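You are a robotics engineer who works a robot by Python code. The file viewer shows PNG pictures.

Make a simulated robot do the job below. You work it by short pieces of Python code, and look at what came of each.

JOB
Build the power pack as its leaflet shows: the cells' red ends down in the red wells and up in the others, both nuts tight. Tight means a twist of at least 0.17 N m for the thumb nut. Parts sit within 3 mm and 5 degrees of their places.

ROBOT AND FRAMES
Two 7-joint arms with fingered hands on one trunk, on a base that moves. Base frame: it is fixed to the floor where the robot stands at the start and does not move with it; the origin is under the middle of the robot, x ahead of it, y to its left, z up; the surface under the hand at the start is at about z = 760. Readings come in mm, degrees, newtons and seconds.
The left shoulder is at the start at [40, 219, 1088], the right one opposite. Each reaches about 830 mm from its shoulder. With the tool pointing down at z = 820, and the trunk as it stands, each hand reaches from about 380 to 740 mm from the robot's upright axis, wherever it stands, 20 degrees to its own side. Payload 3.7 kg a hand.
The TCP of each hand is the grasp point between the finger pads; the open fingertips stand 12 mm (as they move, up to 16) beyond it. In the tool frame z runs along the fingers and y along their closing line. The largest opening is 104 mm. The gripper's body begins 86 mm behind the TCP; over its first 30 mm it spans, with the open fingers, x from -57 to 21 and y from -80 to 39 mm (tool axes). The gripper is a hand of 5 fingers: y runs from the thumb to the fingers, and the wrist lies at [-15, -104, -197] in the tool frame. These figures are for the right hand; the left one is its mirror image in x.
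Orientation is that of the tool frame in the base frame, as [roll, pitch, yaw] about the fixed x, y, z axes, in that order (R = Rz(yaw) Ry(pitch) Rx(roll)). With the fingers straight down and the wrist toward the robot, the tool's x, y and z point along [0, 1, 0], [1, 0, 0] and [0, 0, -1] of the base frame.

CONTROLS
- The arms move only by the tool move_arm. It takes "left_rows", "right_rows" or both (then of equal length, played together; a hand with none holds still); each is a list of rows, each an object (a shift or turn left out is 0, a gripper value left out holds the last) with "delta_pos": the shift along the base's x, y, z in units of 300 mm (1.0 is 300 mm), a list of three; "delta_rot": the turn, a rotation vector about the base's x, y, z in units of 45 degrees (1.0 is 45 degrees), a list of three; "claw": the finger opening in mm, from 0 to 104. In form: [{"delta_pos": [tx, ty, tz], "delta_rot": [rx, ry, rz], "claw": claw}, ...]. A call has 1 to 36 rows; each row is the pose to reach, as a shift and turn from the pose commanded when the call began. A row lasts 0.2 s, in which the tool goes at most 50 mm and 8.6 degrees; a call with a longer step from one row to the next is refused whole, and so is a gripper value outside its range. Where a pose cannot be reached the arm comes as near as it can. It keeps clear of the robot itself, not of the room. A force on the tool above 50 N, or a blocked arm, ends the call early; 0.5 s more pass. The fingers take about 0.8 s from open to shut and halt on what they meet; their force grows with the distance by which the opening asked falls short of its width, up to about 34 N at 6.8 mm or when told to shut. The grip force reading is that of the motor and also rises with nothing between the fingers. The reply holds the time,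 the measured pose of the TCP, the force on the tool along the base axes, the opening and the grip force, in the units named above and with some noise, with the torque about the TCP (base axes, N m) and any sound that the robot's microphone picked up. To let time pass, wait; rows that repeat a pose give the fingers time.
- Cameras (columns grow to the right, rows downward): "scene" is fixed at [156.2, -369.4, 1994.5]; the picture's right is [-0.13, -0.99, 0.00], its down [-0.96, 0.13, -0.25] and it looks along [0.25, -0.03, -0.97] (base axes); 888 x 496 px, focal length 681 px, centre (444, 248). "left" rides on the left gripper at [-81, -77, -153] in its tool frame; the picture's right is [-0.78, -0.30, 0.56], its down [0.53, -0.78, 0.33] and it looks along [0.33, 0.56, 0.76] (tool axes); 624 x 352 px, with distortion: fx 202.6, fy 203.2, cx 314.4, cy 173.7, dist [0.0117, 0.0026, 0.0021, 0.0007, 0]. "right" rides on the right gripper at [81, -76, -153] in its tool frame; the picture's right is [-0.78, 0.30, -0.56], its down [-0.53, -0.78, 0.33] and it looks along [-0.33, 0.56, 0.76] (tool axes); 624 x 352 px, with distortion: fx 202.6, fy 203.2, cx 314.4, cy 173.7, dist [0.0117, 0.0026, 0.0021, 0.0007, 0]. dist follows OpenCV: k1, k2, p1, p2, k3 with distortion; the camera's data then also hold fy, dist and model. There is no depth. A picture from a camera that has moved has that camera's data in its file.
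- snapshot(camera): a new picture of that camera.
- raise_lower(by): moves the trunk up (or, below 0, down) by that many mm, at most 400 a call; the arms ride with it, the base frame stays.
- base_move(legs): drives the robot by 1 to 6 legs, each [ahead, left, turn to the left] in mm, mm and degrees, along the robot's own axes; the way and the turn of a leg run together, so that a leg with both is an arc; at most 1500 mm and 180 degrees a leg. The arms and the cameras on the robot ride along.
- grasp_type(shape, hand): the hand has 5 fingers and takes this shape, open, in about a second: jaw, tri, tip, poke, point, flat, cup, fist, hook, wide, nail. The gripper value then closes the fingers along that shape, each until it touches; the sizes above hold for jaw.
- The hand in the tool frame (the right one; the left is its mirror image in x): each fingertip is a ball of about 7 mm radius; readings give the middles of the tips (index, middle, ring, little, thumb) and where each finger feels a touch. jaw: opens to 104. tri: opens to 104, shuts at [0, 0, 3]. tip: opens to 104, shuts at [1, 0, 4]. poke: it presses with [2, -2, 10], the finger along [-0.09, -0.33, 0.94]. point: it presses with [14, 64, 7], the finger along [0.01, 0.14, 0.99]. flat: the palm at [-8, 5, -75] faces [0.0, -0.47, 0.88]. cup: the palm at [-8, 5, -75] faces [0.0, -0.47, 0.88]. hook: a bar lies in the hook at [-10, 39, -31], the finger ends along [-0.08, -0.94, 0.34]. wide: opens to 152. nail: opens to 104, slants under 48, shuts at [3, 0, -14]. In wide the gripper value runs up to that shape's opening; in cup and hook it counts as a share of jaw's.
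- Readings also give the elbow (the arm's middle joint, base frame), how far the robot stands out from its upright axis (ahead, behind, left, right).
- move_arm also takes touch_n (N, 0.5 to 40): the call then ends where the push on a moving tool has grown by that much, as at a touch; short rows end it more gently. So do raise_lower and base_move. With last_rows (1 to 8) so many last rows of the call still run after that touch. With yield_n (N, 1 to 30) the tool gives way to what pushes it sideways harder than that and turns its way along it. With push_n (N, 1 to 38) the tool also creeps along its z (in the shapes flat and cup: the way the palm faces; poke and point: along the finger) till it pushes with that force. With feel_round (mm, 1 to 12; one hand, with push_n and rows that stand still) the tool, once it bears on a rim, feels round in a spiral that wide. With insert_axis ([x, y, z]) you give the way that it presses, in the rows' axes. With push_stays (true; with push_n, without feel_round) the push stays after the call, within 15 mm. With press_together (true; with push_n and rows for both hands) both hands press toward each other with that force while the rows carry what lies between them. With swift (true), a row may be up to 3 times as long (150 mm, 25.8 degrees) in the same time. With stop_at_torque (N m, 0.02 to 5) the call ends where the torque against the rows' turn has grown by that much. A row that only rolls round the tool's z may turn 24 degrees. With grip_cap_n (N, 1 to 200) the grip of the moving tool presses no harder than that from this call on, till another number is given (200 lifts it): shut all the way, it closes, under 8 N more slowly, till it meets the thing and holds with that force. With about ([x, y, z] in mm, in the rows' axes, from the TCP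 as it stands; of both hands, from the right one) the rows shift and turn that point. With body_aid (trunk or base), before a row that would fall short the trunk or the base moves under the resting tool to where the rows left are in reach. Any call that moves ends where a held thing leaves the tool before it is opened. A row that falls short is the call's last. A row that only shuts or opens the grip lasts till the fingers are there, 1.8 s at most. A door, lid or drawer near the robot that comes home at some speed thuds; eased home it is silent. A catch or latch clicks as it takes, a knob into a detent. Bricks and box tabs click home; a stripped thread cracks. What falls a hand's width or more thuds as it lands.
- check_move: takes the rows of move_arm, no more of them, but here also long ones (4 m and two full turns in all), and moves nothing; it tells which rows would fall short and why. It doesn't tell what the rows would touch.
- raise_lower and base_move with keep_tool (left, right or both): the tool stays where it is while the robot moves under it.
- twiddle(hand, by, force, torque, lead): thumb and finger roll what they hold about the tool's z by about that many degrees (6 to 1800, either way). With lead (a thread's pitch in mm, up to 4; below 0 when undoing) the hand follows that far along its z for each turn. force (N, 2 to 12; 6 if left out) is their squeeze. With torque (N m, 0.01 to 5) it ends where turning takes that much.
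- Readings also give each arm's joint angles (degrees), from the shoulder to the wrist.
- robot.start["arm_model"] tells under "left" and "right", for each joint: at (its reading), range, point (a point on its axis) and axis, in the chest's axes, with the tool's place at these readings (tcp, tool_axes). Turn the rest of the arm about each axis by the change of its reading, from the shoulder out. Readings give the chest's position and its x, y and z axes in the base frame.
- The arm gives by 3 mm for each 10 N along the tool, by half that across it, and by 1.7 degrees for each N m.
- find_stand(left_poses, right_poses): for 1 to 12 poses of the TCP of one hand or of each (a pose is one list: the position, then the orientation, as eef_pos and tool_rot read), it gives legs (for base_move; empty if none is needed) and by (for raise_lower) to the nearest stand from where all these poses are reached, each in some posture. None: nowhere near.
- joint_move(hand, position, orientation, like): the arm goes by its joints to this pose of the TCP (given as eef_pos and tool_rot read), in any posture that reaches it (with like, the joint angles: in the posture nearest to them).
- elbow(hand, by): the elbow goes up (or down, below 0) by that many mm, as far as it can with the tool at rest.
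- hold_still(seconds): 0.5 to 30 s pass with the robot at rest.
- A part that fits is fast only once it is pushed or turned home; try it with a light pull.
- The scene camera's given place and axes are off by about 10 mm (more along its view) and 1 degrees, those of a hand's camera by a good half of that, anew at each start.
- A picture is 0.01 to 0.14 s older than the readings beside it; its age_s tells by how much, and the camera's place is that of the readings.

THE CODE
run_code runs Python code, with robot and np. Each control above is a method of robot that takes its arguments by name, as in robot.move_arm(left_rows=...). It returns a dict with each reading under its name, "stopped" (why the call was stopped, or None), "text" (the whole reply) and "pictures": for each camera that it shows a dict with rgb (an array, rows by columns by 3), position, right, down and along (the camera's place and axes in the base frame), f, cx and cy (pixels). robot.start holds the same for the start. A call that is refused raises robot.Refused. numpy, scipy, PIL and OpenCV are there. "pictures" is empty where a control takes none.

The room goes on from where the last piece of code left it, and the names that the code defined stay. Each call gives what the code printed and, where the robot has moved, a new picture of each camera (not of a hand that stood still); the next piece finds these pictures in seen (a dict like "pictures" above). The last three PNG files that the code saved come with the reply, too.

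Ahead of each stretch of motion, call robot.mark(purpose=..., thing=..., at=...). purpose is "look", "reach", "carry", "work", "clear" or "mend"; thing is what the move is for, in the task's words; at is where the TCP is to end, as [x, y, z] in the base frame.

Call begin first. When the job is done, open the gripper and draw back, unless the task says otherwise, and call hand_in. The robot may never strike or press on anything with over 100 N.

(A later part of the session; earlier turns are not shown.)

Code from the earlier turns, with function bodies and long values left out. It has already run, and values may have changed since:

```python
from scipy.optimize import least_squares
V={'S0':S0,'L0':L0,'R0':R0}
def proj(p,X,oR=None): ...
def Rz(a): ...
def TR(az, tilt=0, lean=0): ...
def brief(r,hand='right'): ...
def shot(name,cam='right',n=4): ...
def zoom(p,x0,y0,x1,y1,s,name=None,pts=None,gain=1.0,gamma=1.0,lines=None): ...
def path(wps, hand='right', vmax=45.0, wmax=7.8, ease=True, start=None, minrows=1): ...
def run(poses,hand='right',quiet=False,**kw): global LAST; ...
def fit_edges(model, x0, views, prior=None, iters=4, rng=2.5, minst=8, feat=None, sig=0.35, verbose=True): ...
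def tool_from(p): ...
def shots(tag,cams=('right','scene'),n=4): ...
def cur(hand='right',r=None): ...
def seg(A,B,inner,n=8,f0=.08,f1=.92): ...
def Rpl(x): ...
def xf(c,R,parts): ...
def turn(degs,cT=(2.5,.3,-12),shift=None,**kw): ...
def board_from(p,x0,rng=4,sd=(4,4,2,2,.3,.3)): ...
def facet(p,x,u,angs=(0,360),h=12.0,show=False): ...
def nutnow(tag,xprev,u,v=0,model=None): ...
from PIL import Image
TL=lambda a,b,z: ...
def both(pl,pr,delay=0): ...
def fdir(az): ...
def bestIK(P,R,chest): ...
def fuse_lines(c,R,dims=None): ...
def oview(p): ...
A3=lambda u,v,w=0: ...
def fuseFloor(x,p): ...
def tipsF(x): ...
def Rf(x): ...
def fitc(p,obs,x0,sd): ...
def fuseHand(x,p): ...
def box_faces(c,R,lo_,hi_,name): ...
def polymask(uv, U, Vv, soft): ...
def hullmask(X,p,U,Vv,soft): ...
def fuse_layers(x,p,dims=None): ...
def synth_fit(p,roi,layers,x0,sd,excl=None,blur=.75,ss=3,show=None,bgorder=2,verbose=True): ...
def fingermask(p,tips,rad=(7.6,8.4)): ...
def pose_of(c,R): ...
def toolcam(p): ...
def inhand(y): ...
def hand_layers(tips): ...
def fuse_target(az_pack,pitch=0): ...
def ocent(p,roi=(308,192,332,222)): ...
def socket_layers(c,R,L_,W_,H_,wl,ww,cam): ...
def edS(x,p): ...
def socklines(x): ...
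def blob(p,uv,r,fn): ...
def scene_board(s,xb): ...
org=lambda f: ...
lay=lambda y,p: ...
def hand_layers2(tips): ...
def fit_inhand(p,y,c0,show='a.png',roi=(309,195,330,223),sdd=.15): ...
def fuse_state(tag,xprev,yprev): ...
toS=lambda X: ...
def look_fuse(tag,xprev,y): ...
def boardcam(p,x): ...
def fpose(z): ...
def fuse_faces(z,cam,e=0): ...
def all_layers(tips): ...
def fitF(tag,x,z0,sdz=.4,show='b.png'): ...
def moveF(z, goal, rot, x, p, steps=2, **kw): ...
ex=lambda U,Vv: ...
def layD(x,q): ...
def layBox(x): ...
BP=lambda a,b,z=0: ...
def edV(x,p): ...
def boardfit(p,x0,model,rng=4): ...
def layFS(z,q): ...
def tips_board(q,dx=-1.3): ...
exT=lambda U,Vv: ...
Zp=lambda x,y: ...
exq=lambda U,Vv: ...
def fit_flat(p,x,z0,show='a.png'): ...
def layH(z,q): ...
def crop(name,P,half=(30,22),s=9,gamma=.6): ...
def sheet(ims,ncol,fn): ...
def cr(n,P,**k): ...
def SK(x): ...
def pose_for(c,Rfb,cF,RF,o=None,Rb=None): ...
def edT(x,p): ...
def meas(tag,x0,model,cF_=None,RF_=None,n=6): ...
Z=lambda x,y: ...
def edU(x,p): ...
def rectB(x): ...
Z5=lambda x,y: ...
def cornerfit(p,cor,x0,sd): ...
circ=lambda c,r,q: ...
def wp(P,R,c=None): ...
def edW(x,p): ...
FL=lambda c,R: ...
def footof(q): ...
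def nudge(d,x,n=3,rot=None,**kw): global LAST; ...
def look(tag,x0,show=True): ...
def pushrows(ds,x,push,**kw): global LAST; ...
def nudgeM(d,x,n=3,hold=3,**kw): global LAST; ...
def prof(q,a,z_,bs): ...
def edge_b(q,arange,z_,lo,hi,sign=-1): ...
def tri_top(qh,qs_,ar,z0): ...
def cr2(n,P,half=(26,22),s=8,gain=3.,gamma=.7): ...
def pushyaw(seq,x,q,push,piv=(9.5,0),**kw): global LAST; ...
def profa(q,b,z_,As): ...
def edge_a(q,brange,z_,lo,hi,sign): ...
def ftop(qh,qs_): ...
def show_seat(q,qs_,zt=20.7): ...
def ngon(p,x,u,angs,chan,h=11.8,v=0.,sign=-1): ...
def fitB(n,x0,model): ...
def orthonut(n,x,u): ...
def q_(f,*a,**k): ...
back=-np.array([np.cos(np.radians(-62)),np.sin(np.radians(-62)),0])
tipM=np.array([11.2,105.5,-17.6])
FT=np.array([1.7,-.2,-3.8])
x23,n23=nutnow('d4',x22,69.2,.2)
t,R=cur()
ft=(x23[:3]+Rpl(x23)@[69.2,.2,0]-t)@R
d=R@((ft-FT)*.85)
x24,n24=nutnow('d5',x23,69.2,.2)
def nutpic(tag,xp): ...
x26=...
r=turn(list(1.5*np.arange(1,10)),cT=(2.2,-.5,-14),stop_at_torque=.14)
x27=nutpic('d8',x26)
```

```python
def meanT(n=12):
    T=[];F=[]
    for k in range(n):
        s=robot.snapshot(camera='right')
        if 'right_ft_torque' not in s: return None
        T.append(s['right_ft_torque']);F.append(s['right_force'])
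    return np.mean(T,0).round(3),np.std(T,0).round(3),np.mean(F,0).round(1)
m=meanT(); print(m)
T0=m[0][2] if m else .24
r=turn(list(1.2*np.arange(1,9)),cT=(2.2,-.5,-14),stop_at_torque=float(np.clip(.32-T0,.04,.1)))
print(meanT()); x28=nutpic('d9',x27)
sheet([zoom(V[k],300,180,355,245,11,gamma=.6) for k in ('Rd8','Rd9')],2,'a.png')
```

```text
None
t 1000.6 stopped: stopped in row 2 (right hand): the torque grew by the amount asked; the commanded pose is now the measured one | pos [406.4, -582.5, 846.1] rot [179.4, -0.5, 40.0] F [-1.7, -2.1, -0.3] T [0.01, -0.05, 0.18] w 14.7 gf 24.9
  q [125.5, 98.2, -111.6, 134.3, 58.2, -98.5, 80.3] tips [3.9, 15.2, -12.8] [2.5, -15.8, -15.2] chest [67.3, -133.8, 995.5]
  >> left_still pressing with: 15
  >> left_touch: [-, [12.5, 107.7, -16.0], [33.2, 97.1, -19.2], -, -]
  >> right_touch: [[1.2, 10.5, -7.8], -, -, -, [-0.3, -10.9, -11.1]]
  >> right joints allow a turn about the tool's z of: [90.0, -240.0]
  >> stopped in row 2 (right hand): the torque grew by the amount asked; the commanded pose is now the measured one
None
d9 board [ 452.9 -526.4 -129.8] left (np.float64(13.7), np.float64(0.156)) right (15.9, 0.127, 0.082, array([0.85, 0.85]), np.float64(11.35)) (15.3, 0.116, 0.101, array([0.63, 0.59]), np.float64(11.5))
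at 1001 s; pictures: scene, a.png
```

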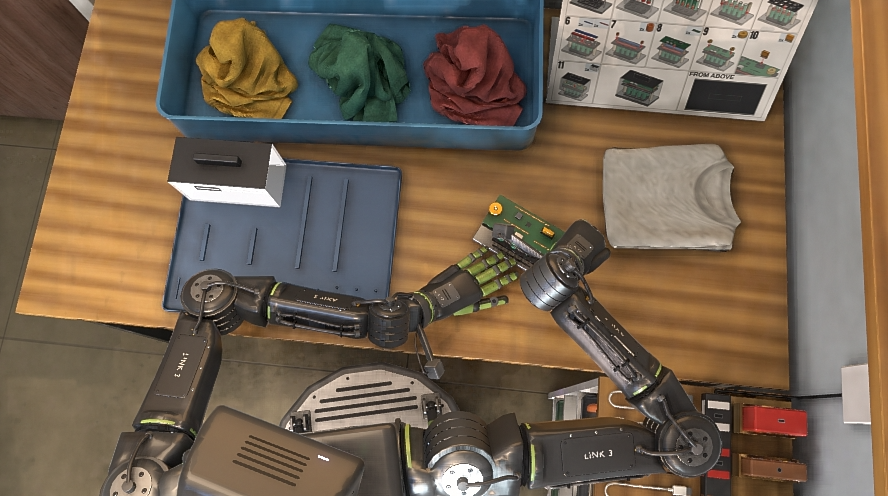

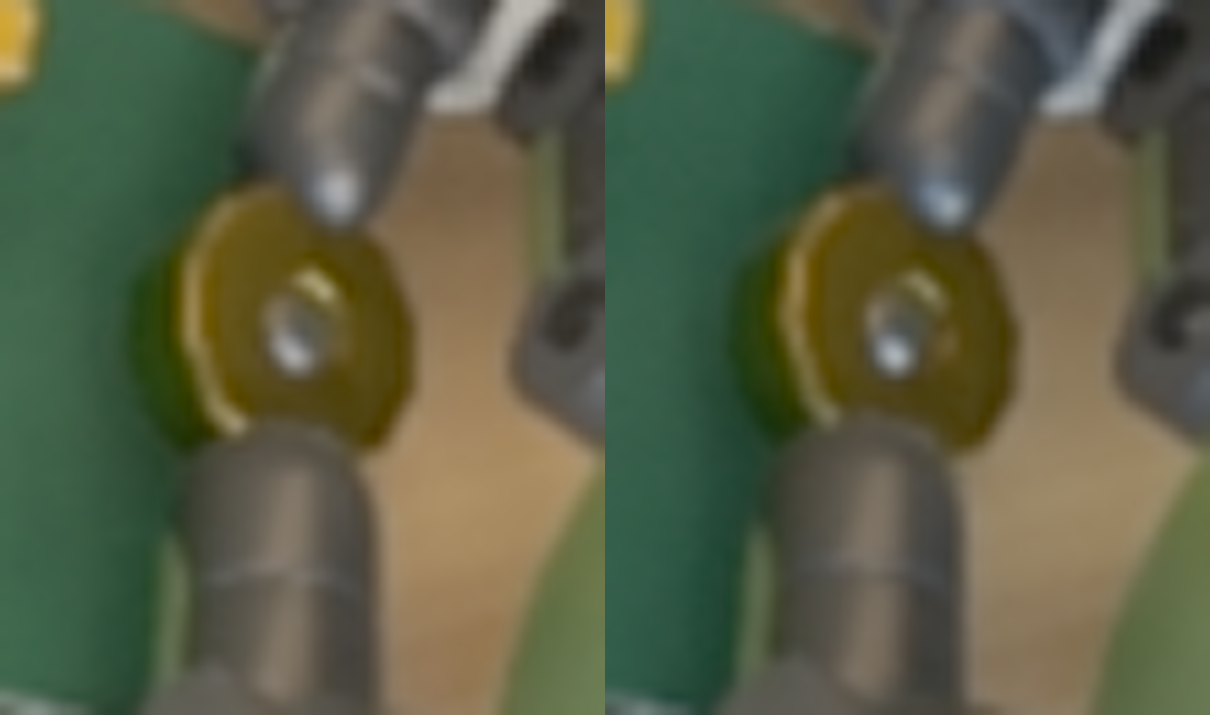

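```python
r=turn(list(1.5*np.arange(1,10)),cT=(2.2,-.5,-14),stop_at_torque=.14)
x29=nutpic('e0',x28)
r=robot.hold_still(seconds=.5); LAST=r; brief(r)
x29=nutpic('e1',x29)
sheet([zoom(V[k],300,180,355,245,11,gamma=.6) for k in ('Rd9','Re1')],2,'a.png')
```

```text
t 1002.2 stopped: stopped in row 4 (right hand): the torque grew by the amount asked; the commanded pose is now the measured one | pos [406.8, -582.0, 846.7] rot [179.1, -0.7, 35.4] F [1.1, -2.4, -0.2] T [0.03, -0.04, 0.34] w 14.7 gf 25.0
  q [124.7, 96.3, -111.6, 134.3, 58.0, -101.2, 86.1] tips [3.9, 15.2, -12.8] [2.5, -15.8, -15.2] chest [68.0, -133.5, 995.5]
  >> left_still pressing with: 15
  >> left_touch: [-, [11.1, 108.7, -17.7], [33.6, 101.0, -21.1], -, -]
  >> right_touch: [[0.9, 10.7, -8.2], -, -, -, [3.7, -11.4, -11.0]]
  >> right joints allow a turn about the tool's z of: [90.0, -250.0]
  >> stopped in row 4 (right hand): the torque grew by the amount asked; the commanded pose is now the measured one
e0 board [ 452.3 -526.4 -129.7] left (np.float64(13.5), np.float64(0.147)) right (16.4, 0.142, 0.058, array([0.49, 0.96]), np.float64(11.37)) (14.9, 0.1, 0.057, array([0.35, 0.8 ]), np.float64(11.5))
t 1002.7 stopped: None | pos [406.8, -582.0, 846.6] rot [179.3, -0.7, 35.3] F [1.2, -2.8, 0.3] T [-0.01, -0.01, 0.34] w 14.8 gf 25.1
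  q [124.7, 96.3, -111.6, 134.3, 58.0, -101.2, 86.0] tips [4.3, 14.9, -13.3] [3.6, -16.4, -14.3] chest [68.1, -133.7, 995.5]
  >> left_mean force: [-4.74, 5.96, 16.2]
  >> left_still pressing with: 15
  >> left_touch: [-, [11.7, 107.9, -16.6], [32.4, 96.8, -17.9], -, -]
  >> right_mean force: [1.35, -2.34, 0.35]
  >> right_touch: [[-0.1, 9.9, -8.3], -, -, -, [2.7, -10.3, -11.6]]
e1 board [ 452.3 -526.4 -129.8] left (np.float64(13.5), np.float64(0.152)) right (13.5, 0.167, 0.034, array([0.43, 1.09]), np.float64(11.37)) (14.7, 0.091, 0.124, array([0.22, 1.08]), np.float64(11.42))
at 1003 s; pictures: scene, right, a.png
```

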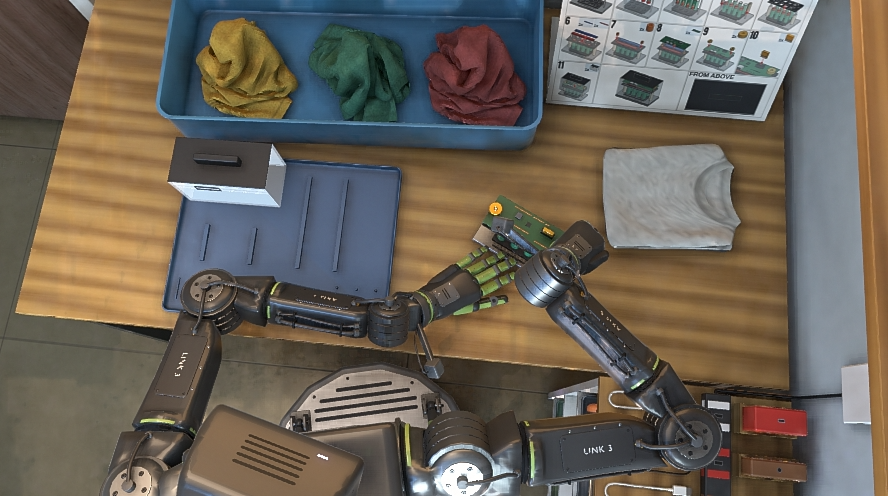

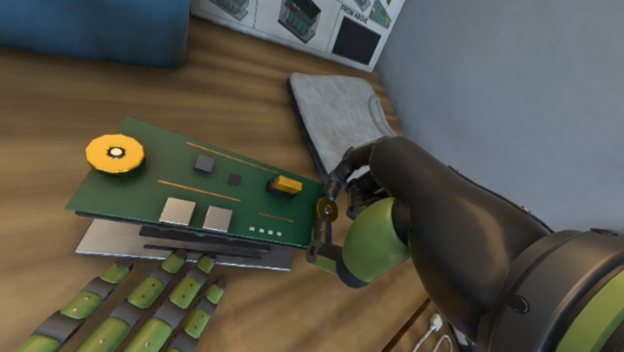

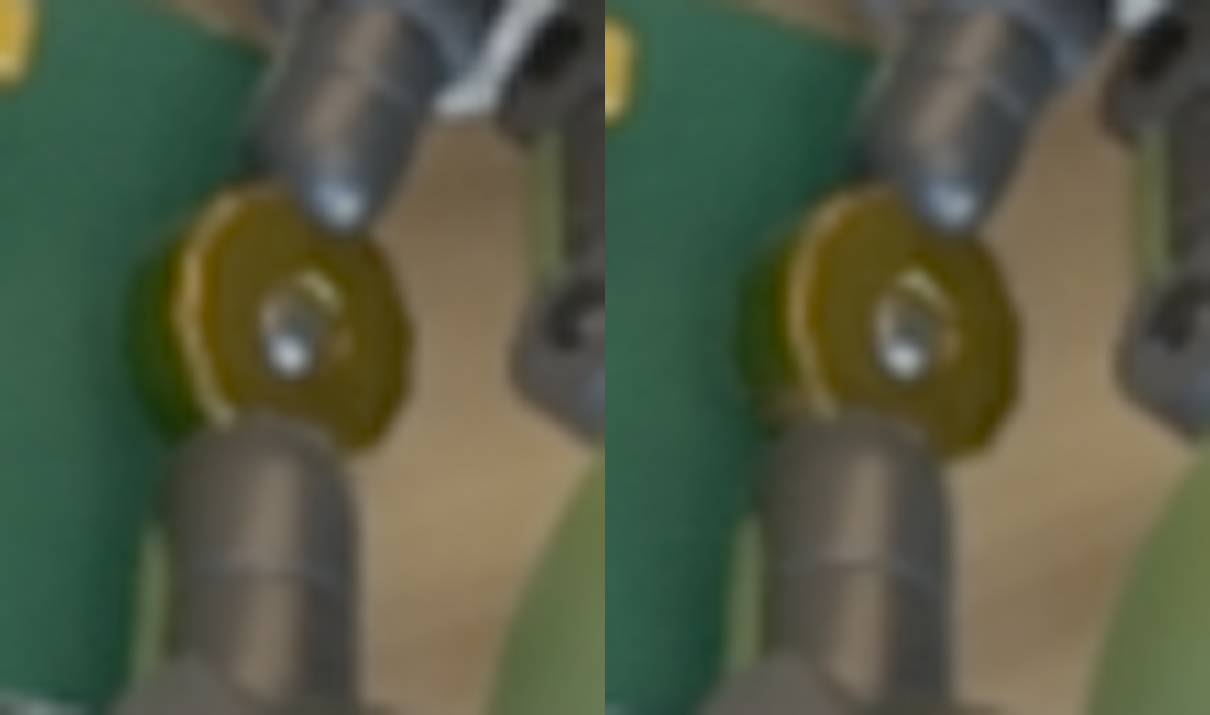

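```python
robot.mark(purpose='clear',thing='right thumb nut',at=cur()[0].round(0).tolist())
r=robot.move_arm(right_rows=[{'claw':36}]); LAST=r; brief(r)
x30=nutpic('e2',x29); print(ngon(V['Re2'],x30,69.2,(-55,100),[0,.5,1],sign=1),ngon(V['Re2'],x30,69.2,(110,260),[1,-.5,0]))
tl,Rl=cur('left'); tr,Rr=cur('right')
Rc=TR(-12.7,0); gC=np.array([650.2,-3,889.])
pl=[(tl+[0,0,8],Rl,None),(tl+[0,0,20],Rl,None)]+path([(tl+[0,0,48]+40*back,Rl,None),(np.array([445,-170,865.]),TR(-36,0,10),None),(np.array([470,70,930.]),TR(-10,0,5),None),(np.array([425,290,950.]),TR(0,0,2),None)],'left',vmax=45,start=(tl+[0,0,20],Rl))
pr=[(tr+[0,0,8],Rr,36),(tr+[0,0,22],Rr,36)]+path([(tr+[5,10,55],Rz(4)@Rr,44),(np.array([490,-440,950.]),TR(-38),50),(np.array([600,-170,965.]),TR(-20),50),(gC+[-3,-8,50],Rc,50)],'right',vmax=30,start=(tr+[0,0,22],Rr))
print(len(pl),len(pr)); rows=both(pl,pr); print(robot.check_move(**rows)['text'].split('\n')[0])
for k in range(0,len(pr),2): a=pl[min(k,len(pl)-1)]; print(a[0].round(),(a[0]+a[1]@tipM).round(),pr[k][0].round(),(pr[k][0]+pr[k][1]@[81,-76,-153]).round())
```

```text
t 1004.7 stopped: None | pos [407.7, -582.5, 845.7] rot [179.3, -0.6, 34.7] F [-0.7, -0.7, 0.6] T [0.0, 0.02, 0.0] w 37.2 gf 0.0
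  q [124.5, 96.0, -111.8, 133.9, 57.9, -101.2, 86.6] tips [2.2, 26.2, -14.4] [2.2, -26.5, -14.7] chest [67.6, -132.9, 995.4]
  >> left_mean force: [-6.69, 6.97, 14.19]
  >> left_still pressing with: 15
  >> left_touch: [-, [10.9, 107.6, -17.0], [34.0, 100.8, -20.6], -, -]
  >> right_mean force: [0.23, -0.32, -0.13]
  >> right joints allow a turn about the tool's z of: [90.0, -250.0]
e2 board [ 452.3 -527.2 -129.8] left (np.float64(13.6), np.float64(0.139)) right (14.0, 0.123, 0.049, array([0.79, 0.99]), np.float64(11.34)) (13.5, 0.094, 0.046, array([0.48, 0.64]), np.float64(11.47))
(15.0, 0.118, 0.088, array([1.06, 0.86]), np.float64(11.1)) (13.7, 0.089, 0.067, array([0.55, 0.58]), np.float64(11.54))
21 25
every row is in reach
[ 371. -411.  736.] [ 420. -496.  780.] [ 408. -582.  853.] [ 429. -473. 1006.]
[ 358. -394.  763.] [ 407. -479.  807.] [ 410. -579.  885.] [ 427. -469. 1037.]
[ 367. -323.  805.] [ 428. -401.  847.] [ 431. -542.  923.] [ 437. -431. 1076.]
[ 408. -254.  835.] [ 483. -321.  874.] [ 461. -493.  940.] [ 459. -382. 1093.]
[ 442. -181.  861.] [ 529. -234.  897.] [ 489. -441.  950.] [ 480. -331. 1103.]
[ 456. -101.  888.] [ 551. -140.  921.] [ 515. -388.  955.] [ 498. -278. 1108.]
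[466. -20. 912.] [566. -43. 942.] [ 539. -333.  959.] [ 515. -224. 1112.]
[470.  64. 929.] [574.  56. 956.] [ 561. -277.  962.] [ 530. -171. 1115.]
[463. 148. 940.] [568. 148. 965.] [ 582. -221.  964.] [ 544. -117. 1117.]
[444. 231. 948.] [549. 237. 971.] [ 602. -165.  965.] [ 558.  -63. 1118.]
[425. 290. 950.] [530. 301. 971.] [ 620. -108.  960.] [ 571.   -8. 1113.]
[425. 290. 950.] [530. 301. 971.] [636. -52. 949.] [ 583.   46. 1102.]
[425. 290. 950.] [530. 301. 971.] [647. -11. 939.] [ 591.   85. 1092.]
at 1005 s; pictures: scene, right
```

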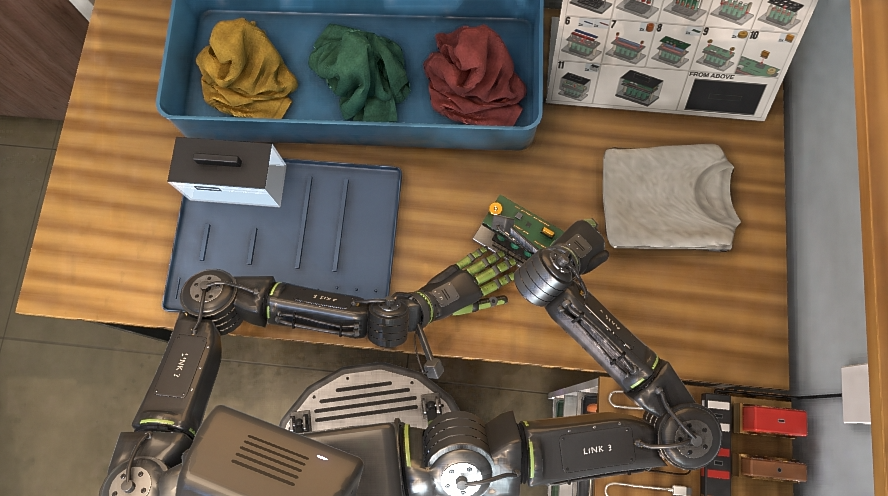

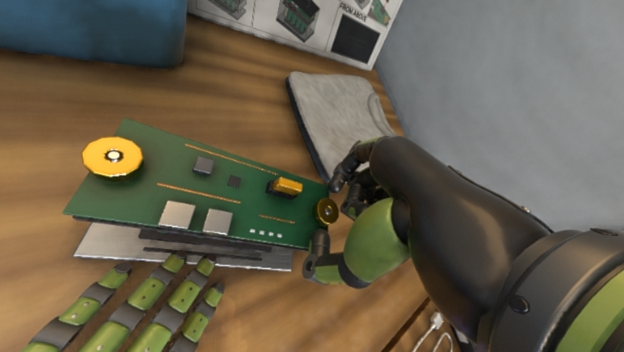

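```python
pl=[(tl+[0,0,8]+2*back,Rl,None),(tl+[0,0,20]+4*back,Rl,None),(tl+[0,0,34]+14*back,Rl,None)]+path([(tl+[0,0,62]+45*back,Rl,None),(np.array([445,-170,880.]),TR(-36,0,13),None),(np.array([470,70,940.]),TR(-10,0,8),None),(np.array([425,290,960.]),TR(0,0,6),None)],'left',vmax=46,start=(tl+[0,0,34]+14*back,Rl))
rows=both(pl,pr); tx=robot.check_move(**rows)['text'].split('\n')[0]; print(tx,len(pl))
if tx.startswith('every'):
    robot.mark(purpose='reach',thing='cover',at=gC.round(0).tolist())
    r=robot.move_arm(**rows); LAST=r; brief(r); brief(r,'left')
    if not r['stopped']:
        r=robot.grasp_type(shape='jaw',hand='right'); LAST=r; brief(r)
    R_,S_=shots('f0',n=6); R_['rt']=tool_from(R_)
    Image.fromarray(R_['rgb']).resize((1248,704),Image.LANCZOS).save('r.png')
    zoom(S_,455,180,600,300,7,'sz.png',gamma=.8)
```

```text
every row is in reach 21
t 1010.9 stopped: None | pos [645.9, -9.9, 938.9] rot [-179.9, 0.4, 77.1] F [-0.3, 0.4, -0.6] T [0.01, -0.02, 0.01] w 49.5 gf 0.0
  q [110.5, -14.5, -94.5, 48.5, 75.5, -86.5, 75.0] tips [1.3, 32.3, -12.8] [0.3, -33.4, -12.7] chest [70.3, -130.2, 996.2]
  >> left joints allow a turn about the tool's z of: [100.0, -50.0]
  >> right joints allow a turn about the tool's z of: [10.0, -90.0]
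t 1010.9 stopped: None | pos [429.5, 292.2, 950.6] rot [177.8, 0.5, 90.5] F [0.6, 0.1, -0.2] T [-0.05, -0.01, 0.02] w 0.0 gf 0.0
  q [85.1, 99.9, -53.8, 121.2, 91.9, -80.1, 24.3] tips [-11.0, 93.7, -21.5] [-40.3, 56.3, -47.1] chest [70.3, -130.2, 996.2]
  >> left joints allow a turn about the tool's z of: [100.0, -50.0]
  >> right joints allow a turn about the tool's z of: [10.0, -90.0]
t 1011.8 stopped: None | pos [646.0, -9.8, 938.7] rot [-179.9, 0.4, 77.1] F [0.0, -0.3, -0.3] T [0.01, 0.03, 0.02] w 95.2 gf 0.0
  q [110.5, -14.5, -94.5, 48.5, 75.5, -86.5, 75.0] tips [5.9, 54.3, 4.7] [1.0, -58.0, 2.5] chest [70.4, -130.1, 996.2]
at 1018 s; pictures: scene, right, left, r.png, sz.png
```

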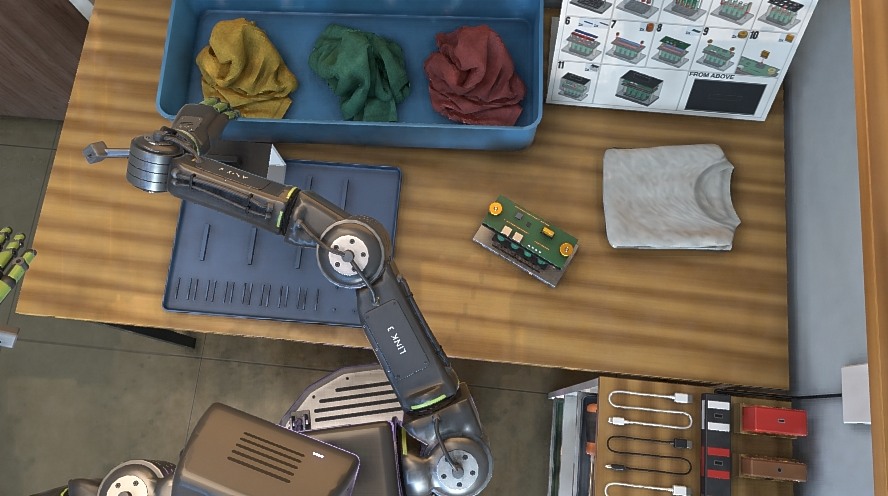

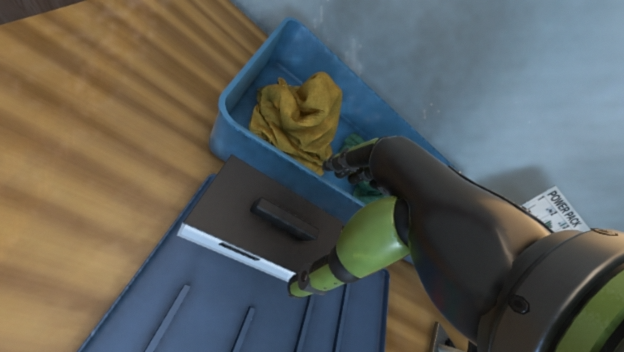

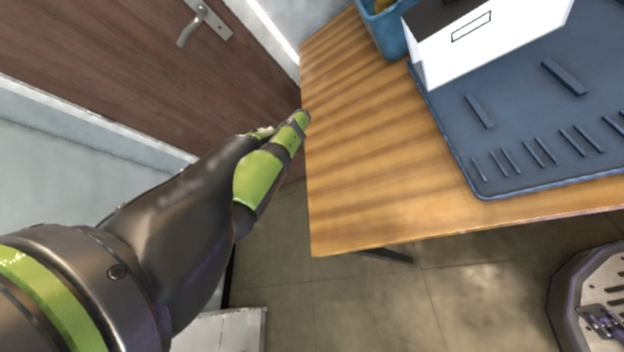

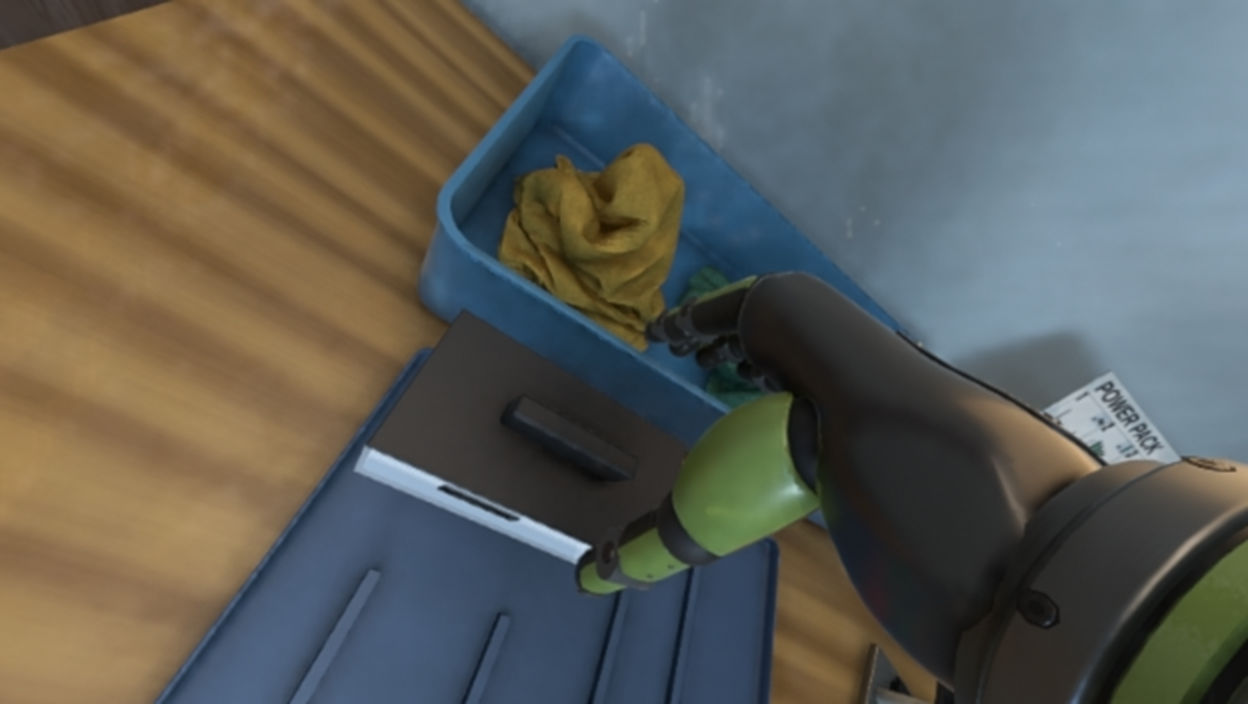

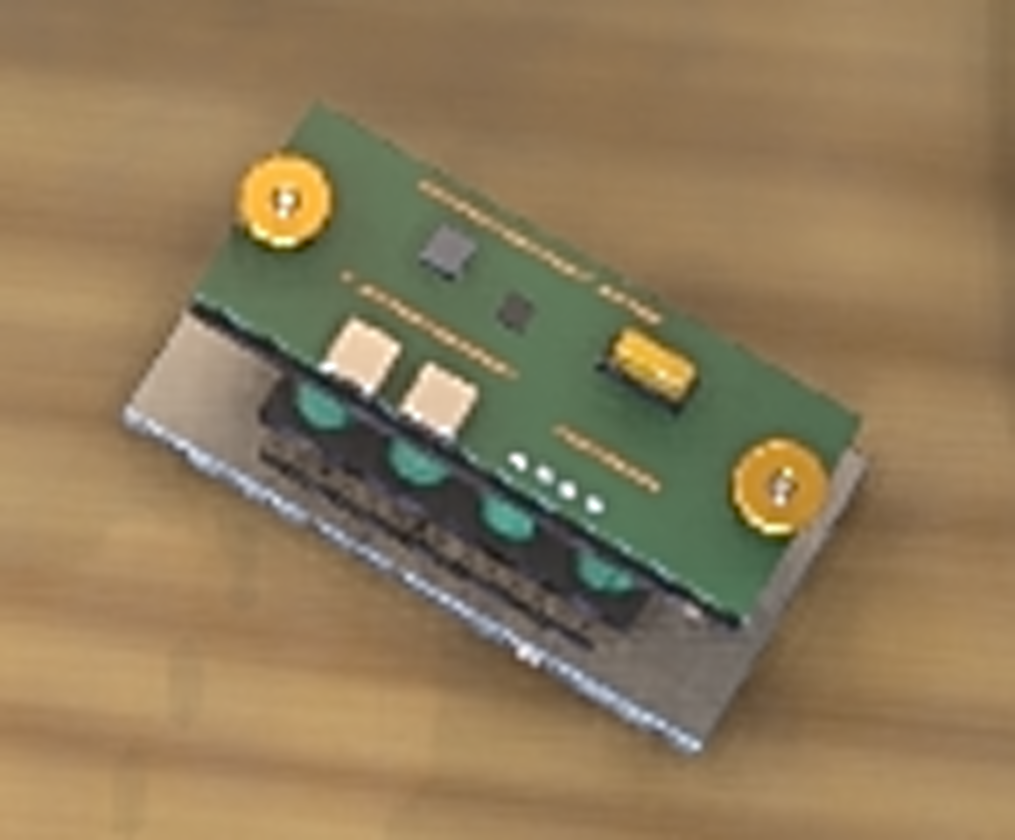

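```python
def boxl(x,L,W,z0,z1):
    R=Rpl(x); c=np.array(x[:3]); rect=lambda z:c+np.array([[-L,-W,z],[L,-W,z],[L,W,z],[-L,W,z],[-L,-W,z]])@R.T
    return [rect(z0),rect(z1)]+[np.array([rect(z0)[i],rect(z1)[i]]) for i in range(4)]
xT=np.array([650.2,-3,871.7,-102.7,0,0])   # frame at the centre of the cover's top
zoom(R_,165,145,355,300,6,'a.png',gamma=.6,lines=boxl(xT,87.5,43,-107,0)+boxl(xT,42,8,0,25))
zoom(R_,165,145,355,300,6,'b.png',gamma=.6)
L_=shot('Lf0','left',4); zoom(L_,390,0,590,110,6,'c.png',gamma=1,lines=boxl(xT,87.5,43,-107,0))
```

```text
at 1022 s; pictures: a.png, b.png, c.png
```

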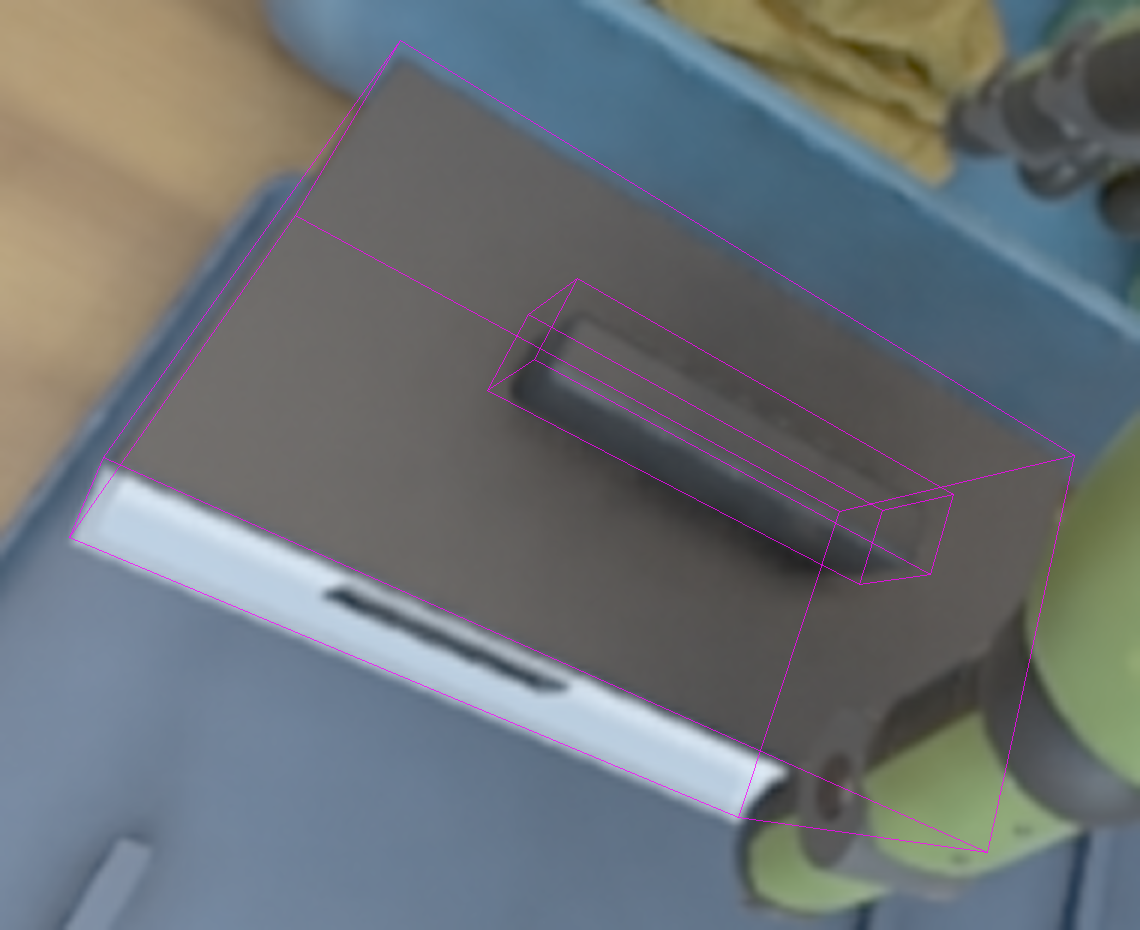

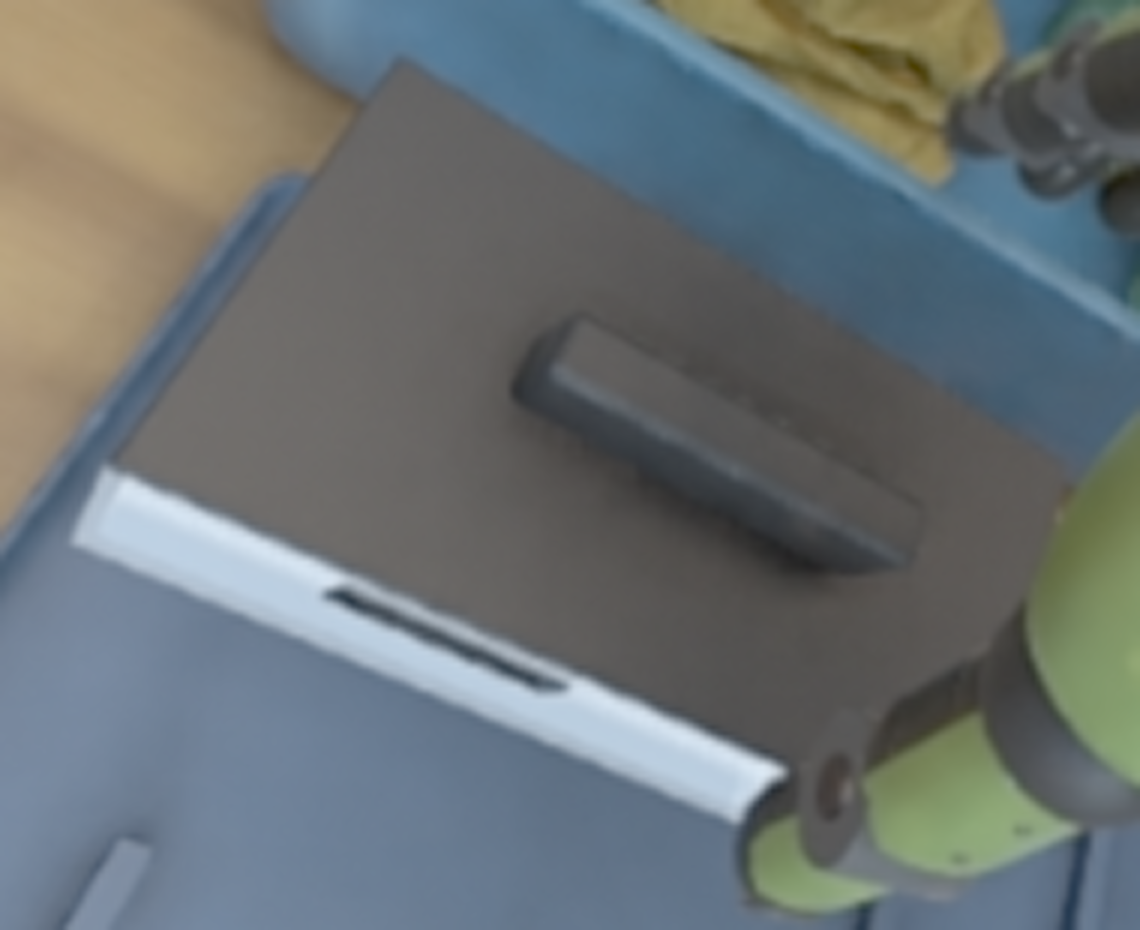

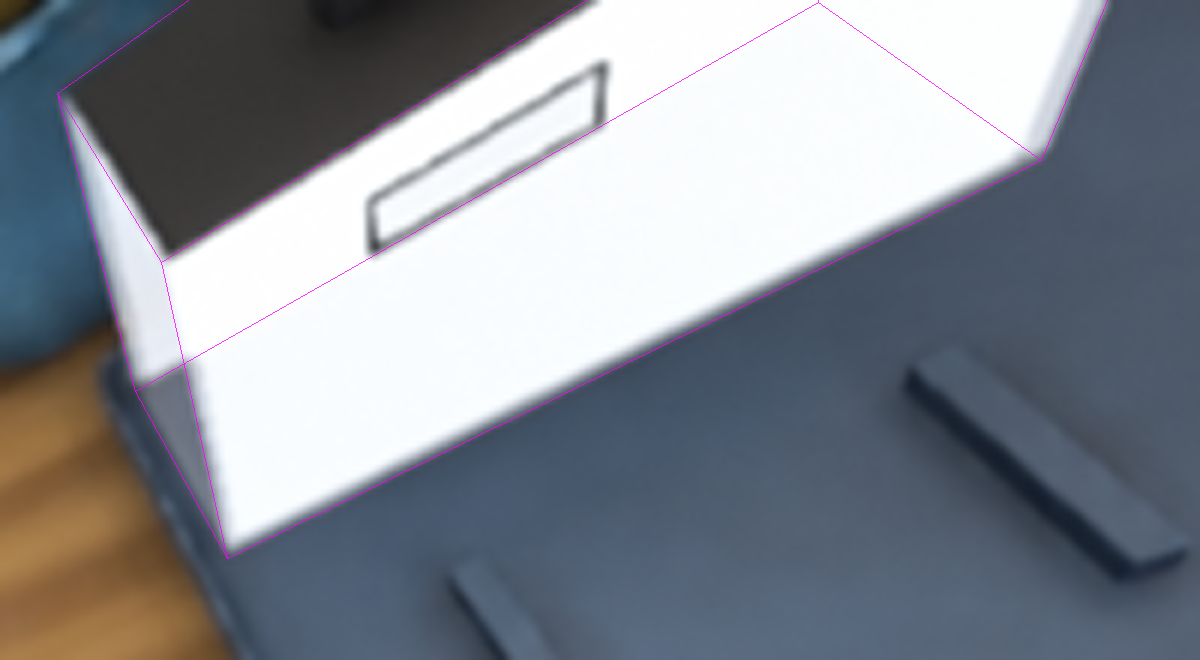

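```python
ZR=lambda x,y:(165+(x+.5)/6-.5,145+(y+.5)/6-.5); ZS=lambda x,y:(155+(x+.5)/8-.5,128+(y+.5)/8-.5)
oR=[('c',-1,1,1,ZR(401,54)),('c',-1,-1,1,ZR(108,466)),('c',-1,-1,0,ZR(74,541)),('c',1,1,1,ZR(1075,473)),('c',1,-1,0,ZR(738,820)),('h',-1,1,1,ZR(582,313)),('h',-1,-1,1,ZR(551,376)),('h',-1,-1,0,ZR(511,394)),('h',1,1,1,ZR(925,508)),('h',1,-1,1,ZR(908,568)),('h',1,-1,0,ZR(845,577))]
oS_=[('c',-1,1,1,ZS(168,72)),('c',1,1,1,ZS(938,123)),('c',1,-1,1,ZS(880,487)),('c',-1,-1,1,ZS(100,428)),('c',-1,-1,0,ZS(285,581)),('c',1,-1,0,ZS(999,635)),('c',1,1,0,ZS(1049,296)),('h',-1,1,1,ZS(313,203)),('h',1,1,1,ZS(667,225)),('h',1,-1,1,ZS(657,277)),('h',-1,-1,1,ZS(303,253)),('h',1,-1,0,ZS(686,310)),('h',-1,-1,0,ZS(338,287)),('h',1,1,0,ZS(697,262))]
def cpts(o,y):
    L,W,H,l,w_,h=y[4:10]; return np.array([[sa*L/2,sb*W/2,(k-1)*H] if t=='c' else [sa*l/2,sb*w_/2,k*h] for t,sa,sb,k,_ in o])@Rz(y[3]).T+y[:3]
def fres(y):
    return np.r_[(proj(V['Rf0'],cpts(oR,y))-[o[4] for o in oR]).ravel()/.4,(proj(V['Sc8'],cpts(oS_,y)+y[10:13])-[o[4] for o in oS_]).ravel()/.3,y[10:13]/1.5,(y[2]-y[6]-765)/1.]
s=least_squares(fres,np.r_[xT[:4],175,86,107,76,12,20,0,0,0]); yC=s.x; print(yC.round(1)); print(np.sqrt(np.diag(np.linalg.inv(s.jac.T@s.jac))).round(1)); print((s.fun*.35).round(1))
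```

```text
[ 648.6   -3.5  871.2 -102.7  173.7   84.5  105.8   77.4   11.8   21.3    1.1    0.1    0.3]
[0.2 0.3 0.7 0.1 0.4 0.4 0.6 0.3 0.3 0.5 0.6 0.6 1.2]
[-0.   0.   0.2  0.   0.   0.3 -0.5 -1.2  0.2  0.2 -0.3  0.1 -0.2 -0.3 -0.3  0.7  0.1  0.1  0.1 -0.1  0.6 -0.  -0.1 -0.3 -0.4  0.4 -0.3 -0.2 -0.4 -0.2 -0.5 -0.3  0.3 -0.1  0.5  0.6  0.3 -0.4 -0.2
  0.2 -0.   0.   0.3 -0.3  0.2  0.4  0.5  0.1 -0.2  0.2  0.3  0.   0.1  0.1]
at 1022 s; pictures: none, as the robot has not moved
```

```python
Rc=TR(yC[3]+90,0); gC=np.r_[yC[:2],886.5]-Rc@[-2,-.3,0]; print(gC)
robot.mark(purpose='reach',thing='cover',at=gC.round(0).tolist())
p0,R0=cur()
ps=[(p0*.7+(gC+[0,0,45])*.3+[0,0,-4],R0,60),(gC+[0,0,34],Rc,40),(gC+[0,0,22],Rc,30),(gC+[0,0,14],Rc,30)]
r=run(ps); print(LAST['right_fingertips'])
def edC(x,p):
    L,W=yC[4]/2,yC[5]/2
    return xf(x[:3],Rpl(x),[seg(A3(-L,-W),A3(-L,W),A3(4,0),14),seg(A3(-L,W),A3(-25,W),A3(0,-4),12),seg(A3(-L,-W),A3(20,-W),A3(0,4),18),seg(A3(-L,-W,-yC[6]),A3(30,-W,-yC[6]),A3(0,0,12),14)])
R_=shot('Rf1','right',4); R_['rt']=tool_from(R_); x0=np.r_[yC[:4],0,0]
xT1=fit_edges(edC,x0,[R_],lambda y:(y-x0)/np.array([3,3,1,1,.3,.3]),iters=8,rng=3,minst=5); t,R=R_['rt']; print('cover top centre in tool',((xT1[:3]-t)@R).round(1),xT1[3]+90,np.degrees(np.arctan2(R[1,1],R[0,1])))
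zoom(R_,150,120,370,300,5,'a.png',gamma=.6,lines=boxl(xT1,yC[4]/2,yC[5]/2,-yC[6],0)+boxl(xT1,yC[7]/2,yC[8]/2,0,yC[9]))
```

```text
[649.32  -1.57 886.5 ]
t 1023.7 stopped: None | pos [649.3, -2.7, 901.5] rot [-179.7, -0.2, 77.1] F [0.2, 0.6, 1.1] T [-0.01, 0.0, 0.01] w 34.0 gf 5.9
  q [105.3, -14.6, -93.6, 50.1, 70.3, -85.2, 77.7] tips [6.0, 23.8, 4.2] [0.7, -24.7, 3.1] chest [70.4, -130.1, 996.5]
  >> right joints allow a turn about the tool's z of: [10.0, -100.0]
[[6.0, 23.8, 4.2], [-11.8, 24.1, 3.6], [-27.1, 24.0, 1.3], [-42.7, 26.5, -12.2], [0.7, -24.7, 3.1]]
fit [ 647.37   -3.16  872.15 -102.85    0.16    0.06] +- [0.11 0.08 0.38 0.11 0.06 0.27] n [58] rms 0.13
cover top centre in tool [-0.9 -1.8 29.2] -12.854189254529473 -12.818157175361018
at 1024 s; pictures: scene, right, a.png
```

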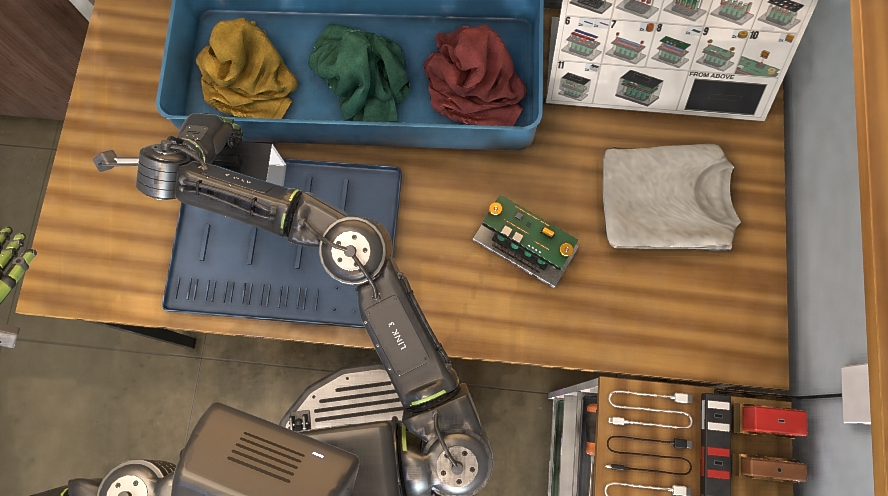

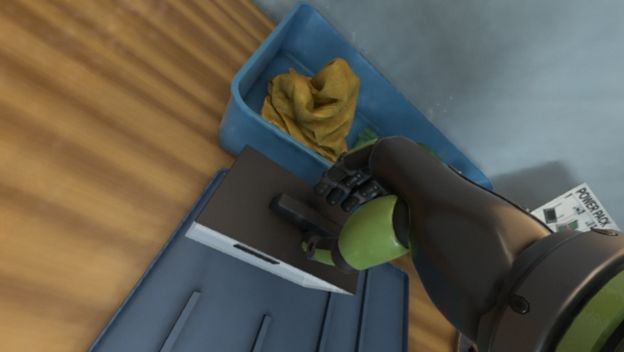

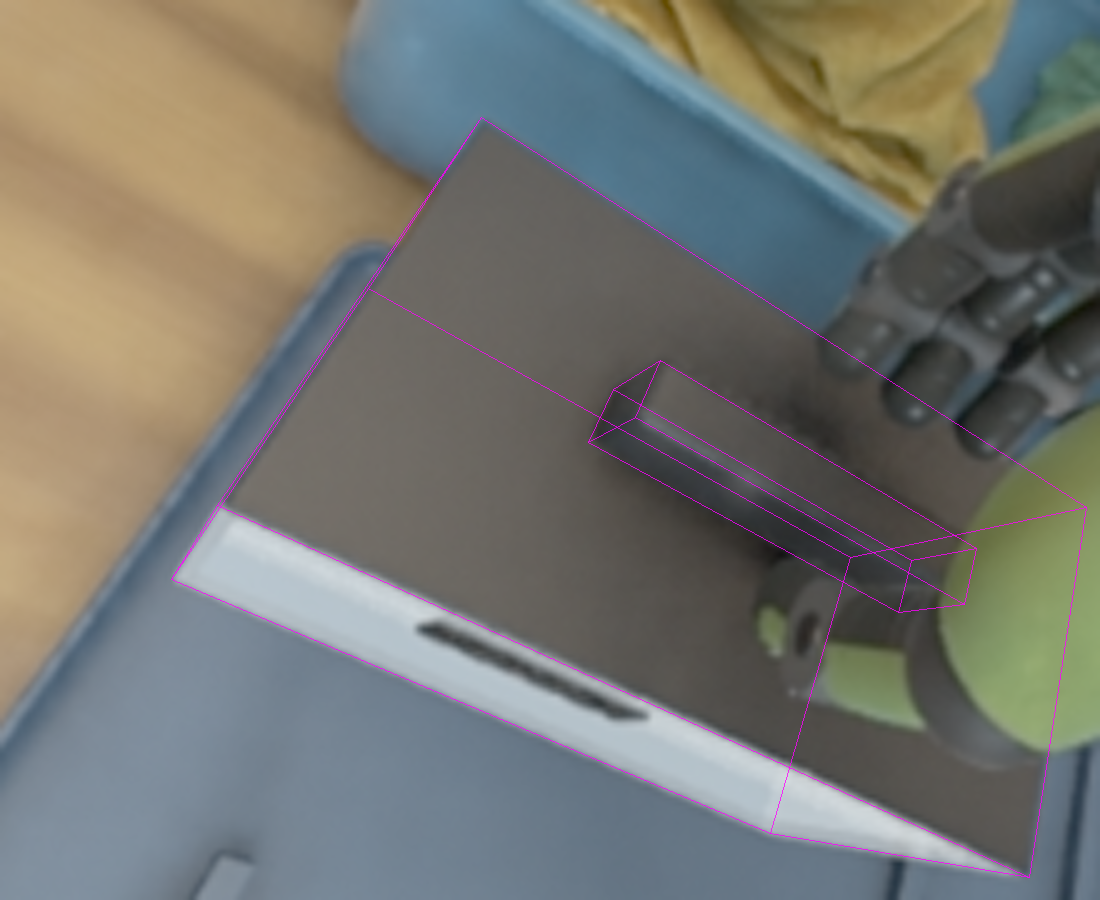

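```python
t,R=cur(); d=R@(np.array([-.9,-1.8,29.2])-[-2.5,-.4,15.2])
rows=[{'delta_pos':(np.r_[d[:2]*min(1,2*f),d[2]*f]/300).tolist(),'claw':c_} for f,c_ in ((.4,28),(.8,24),(1,24))]
r=robot.move_arm(right_rows=rows,touch_n=4); LAST=r; brief(r)
if not r['stopped']:
    r=robot.move_arm(right_rows=[{'claw':0}],grip_cap_n=20); LAST=r; brief(r); print(r['right_fingertips'])
R_=shot('Rf2','right',4); R_['rt']=tool_from(R_); x0=xT1.copy()
xT2=fit_edges(edC,x0,[R_],lambda y:(y-x0)/np.array([3,3,1,1,1,1]),iters=8,rng=3,minst=5); t,R=R_['rt']; print('cover top centre in tool',((xT2[:3]-t)@R).round(1))
zoom(R_,140,110,380,310,4,'a.png',gamma=.6,lines=boxl(xT2,yC[4]/2,yC[5]/2,-yC[6],0))
```

```text
t 1024.8 stopped: None | pos [647.8, -1.3, 888.1] rot [-179.8, 0.0, 77.3] F [-0.8, -0.4, 0.2] T [-0.02, 0.01, 0.0] w 21.3 gf 0.0
  q [104.0, -14.6, -94.2, 50.9, 69.4, -84.6, 78.8] tips [5.9, 19.0, 4.1] [-0.5, -19.1, 3.0] chest [70.3, -130.0, 996.5]
  >> right joints allow a turn about the tool's z of: [10.0, -100.0]
t 1025.9 stopped: None | pos [647.8, -1.4, 888.0] rot [-179.8, 0.0, 77.3] F [-0.6, 0.5, 0.0] T [-0.05, -0.01, 0.03] w 8.4 gf 20.0
  q [104.0, -14.6, -94.2, 50.9, 69.4, -84.6, 78.8] tips [5.9, 11.6, 3.7] [-0.2, -11.5, 2.6] chest [70.4, -130.1, 996.5]
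  >> left_mean force: [-0.06, 0.12, -0.01]
  >> right_mean force: [0.0, -0.04, 0.1]
  >> right_touch: [[6.2, 6.9, 3.7], [-10.5, 6.0, 3.0], [-28.1, 5.8, 1.6], -, [-0.7, -6.7, 3.3]]
  >> right joints allow a turn about the tool's z of: [10.0, -100.0]
[[5.9, 11.6, 3.7], [-11.1, 11.8, 2.8], [-28.0, 10.9, 0.8], [-43.4, 9.2, -11.8], [-0.2, -11.5, 2.6]]
fit [ 646.87   -2.73  871.37 -105.36    0.21   -0.25] +- [0.13 0.08 0.52 0.13 0.06 0.48] n [58] rms 0.15
cover top centre in tool [-2.5 -0.8 14.8]
at 1026 s; pictures: scene, right, a.png
```

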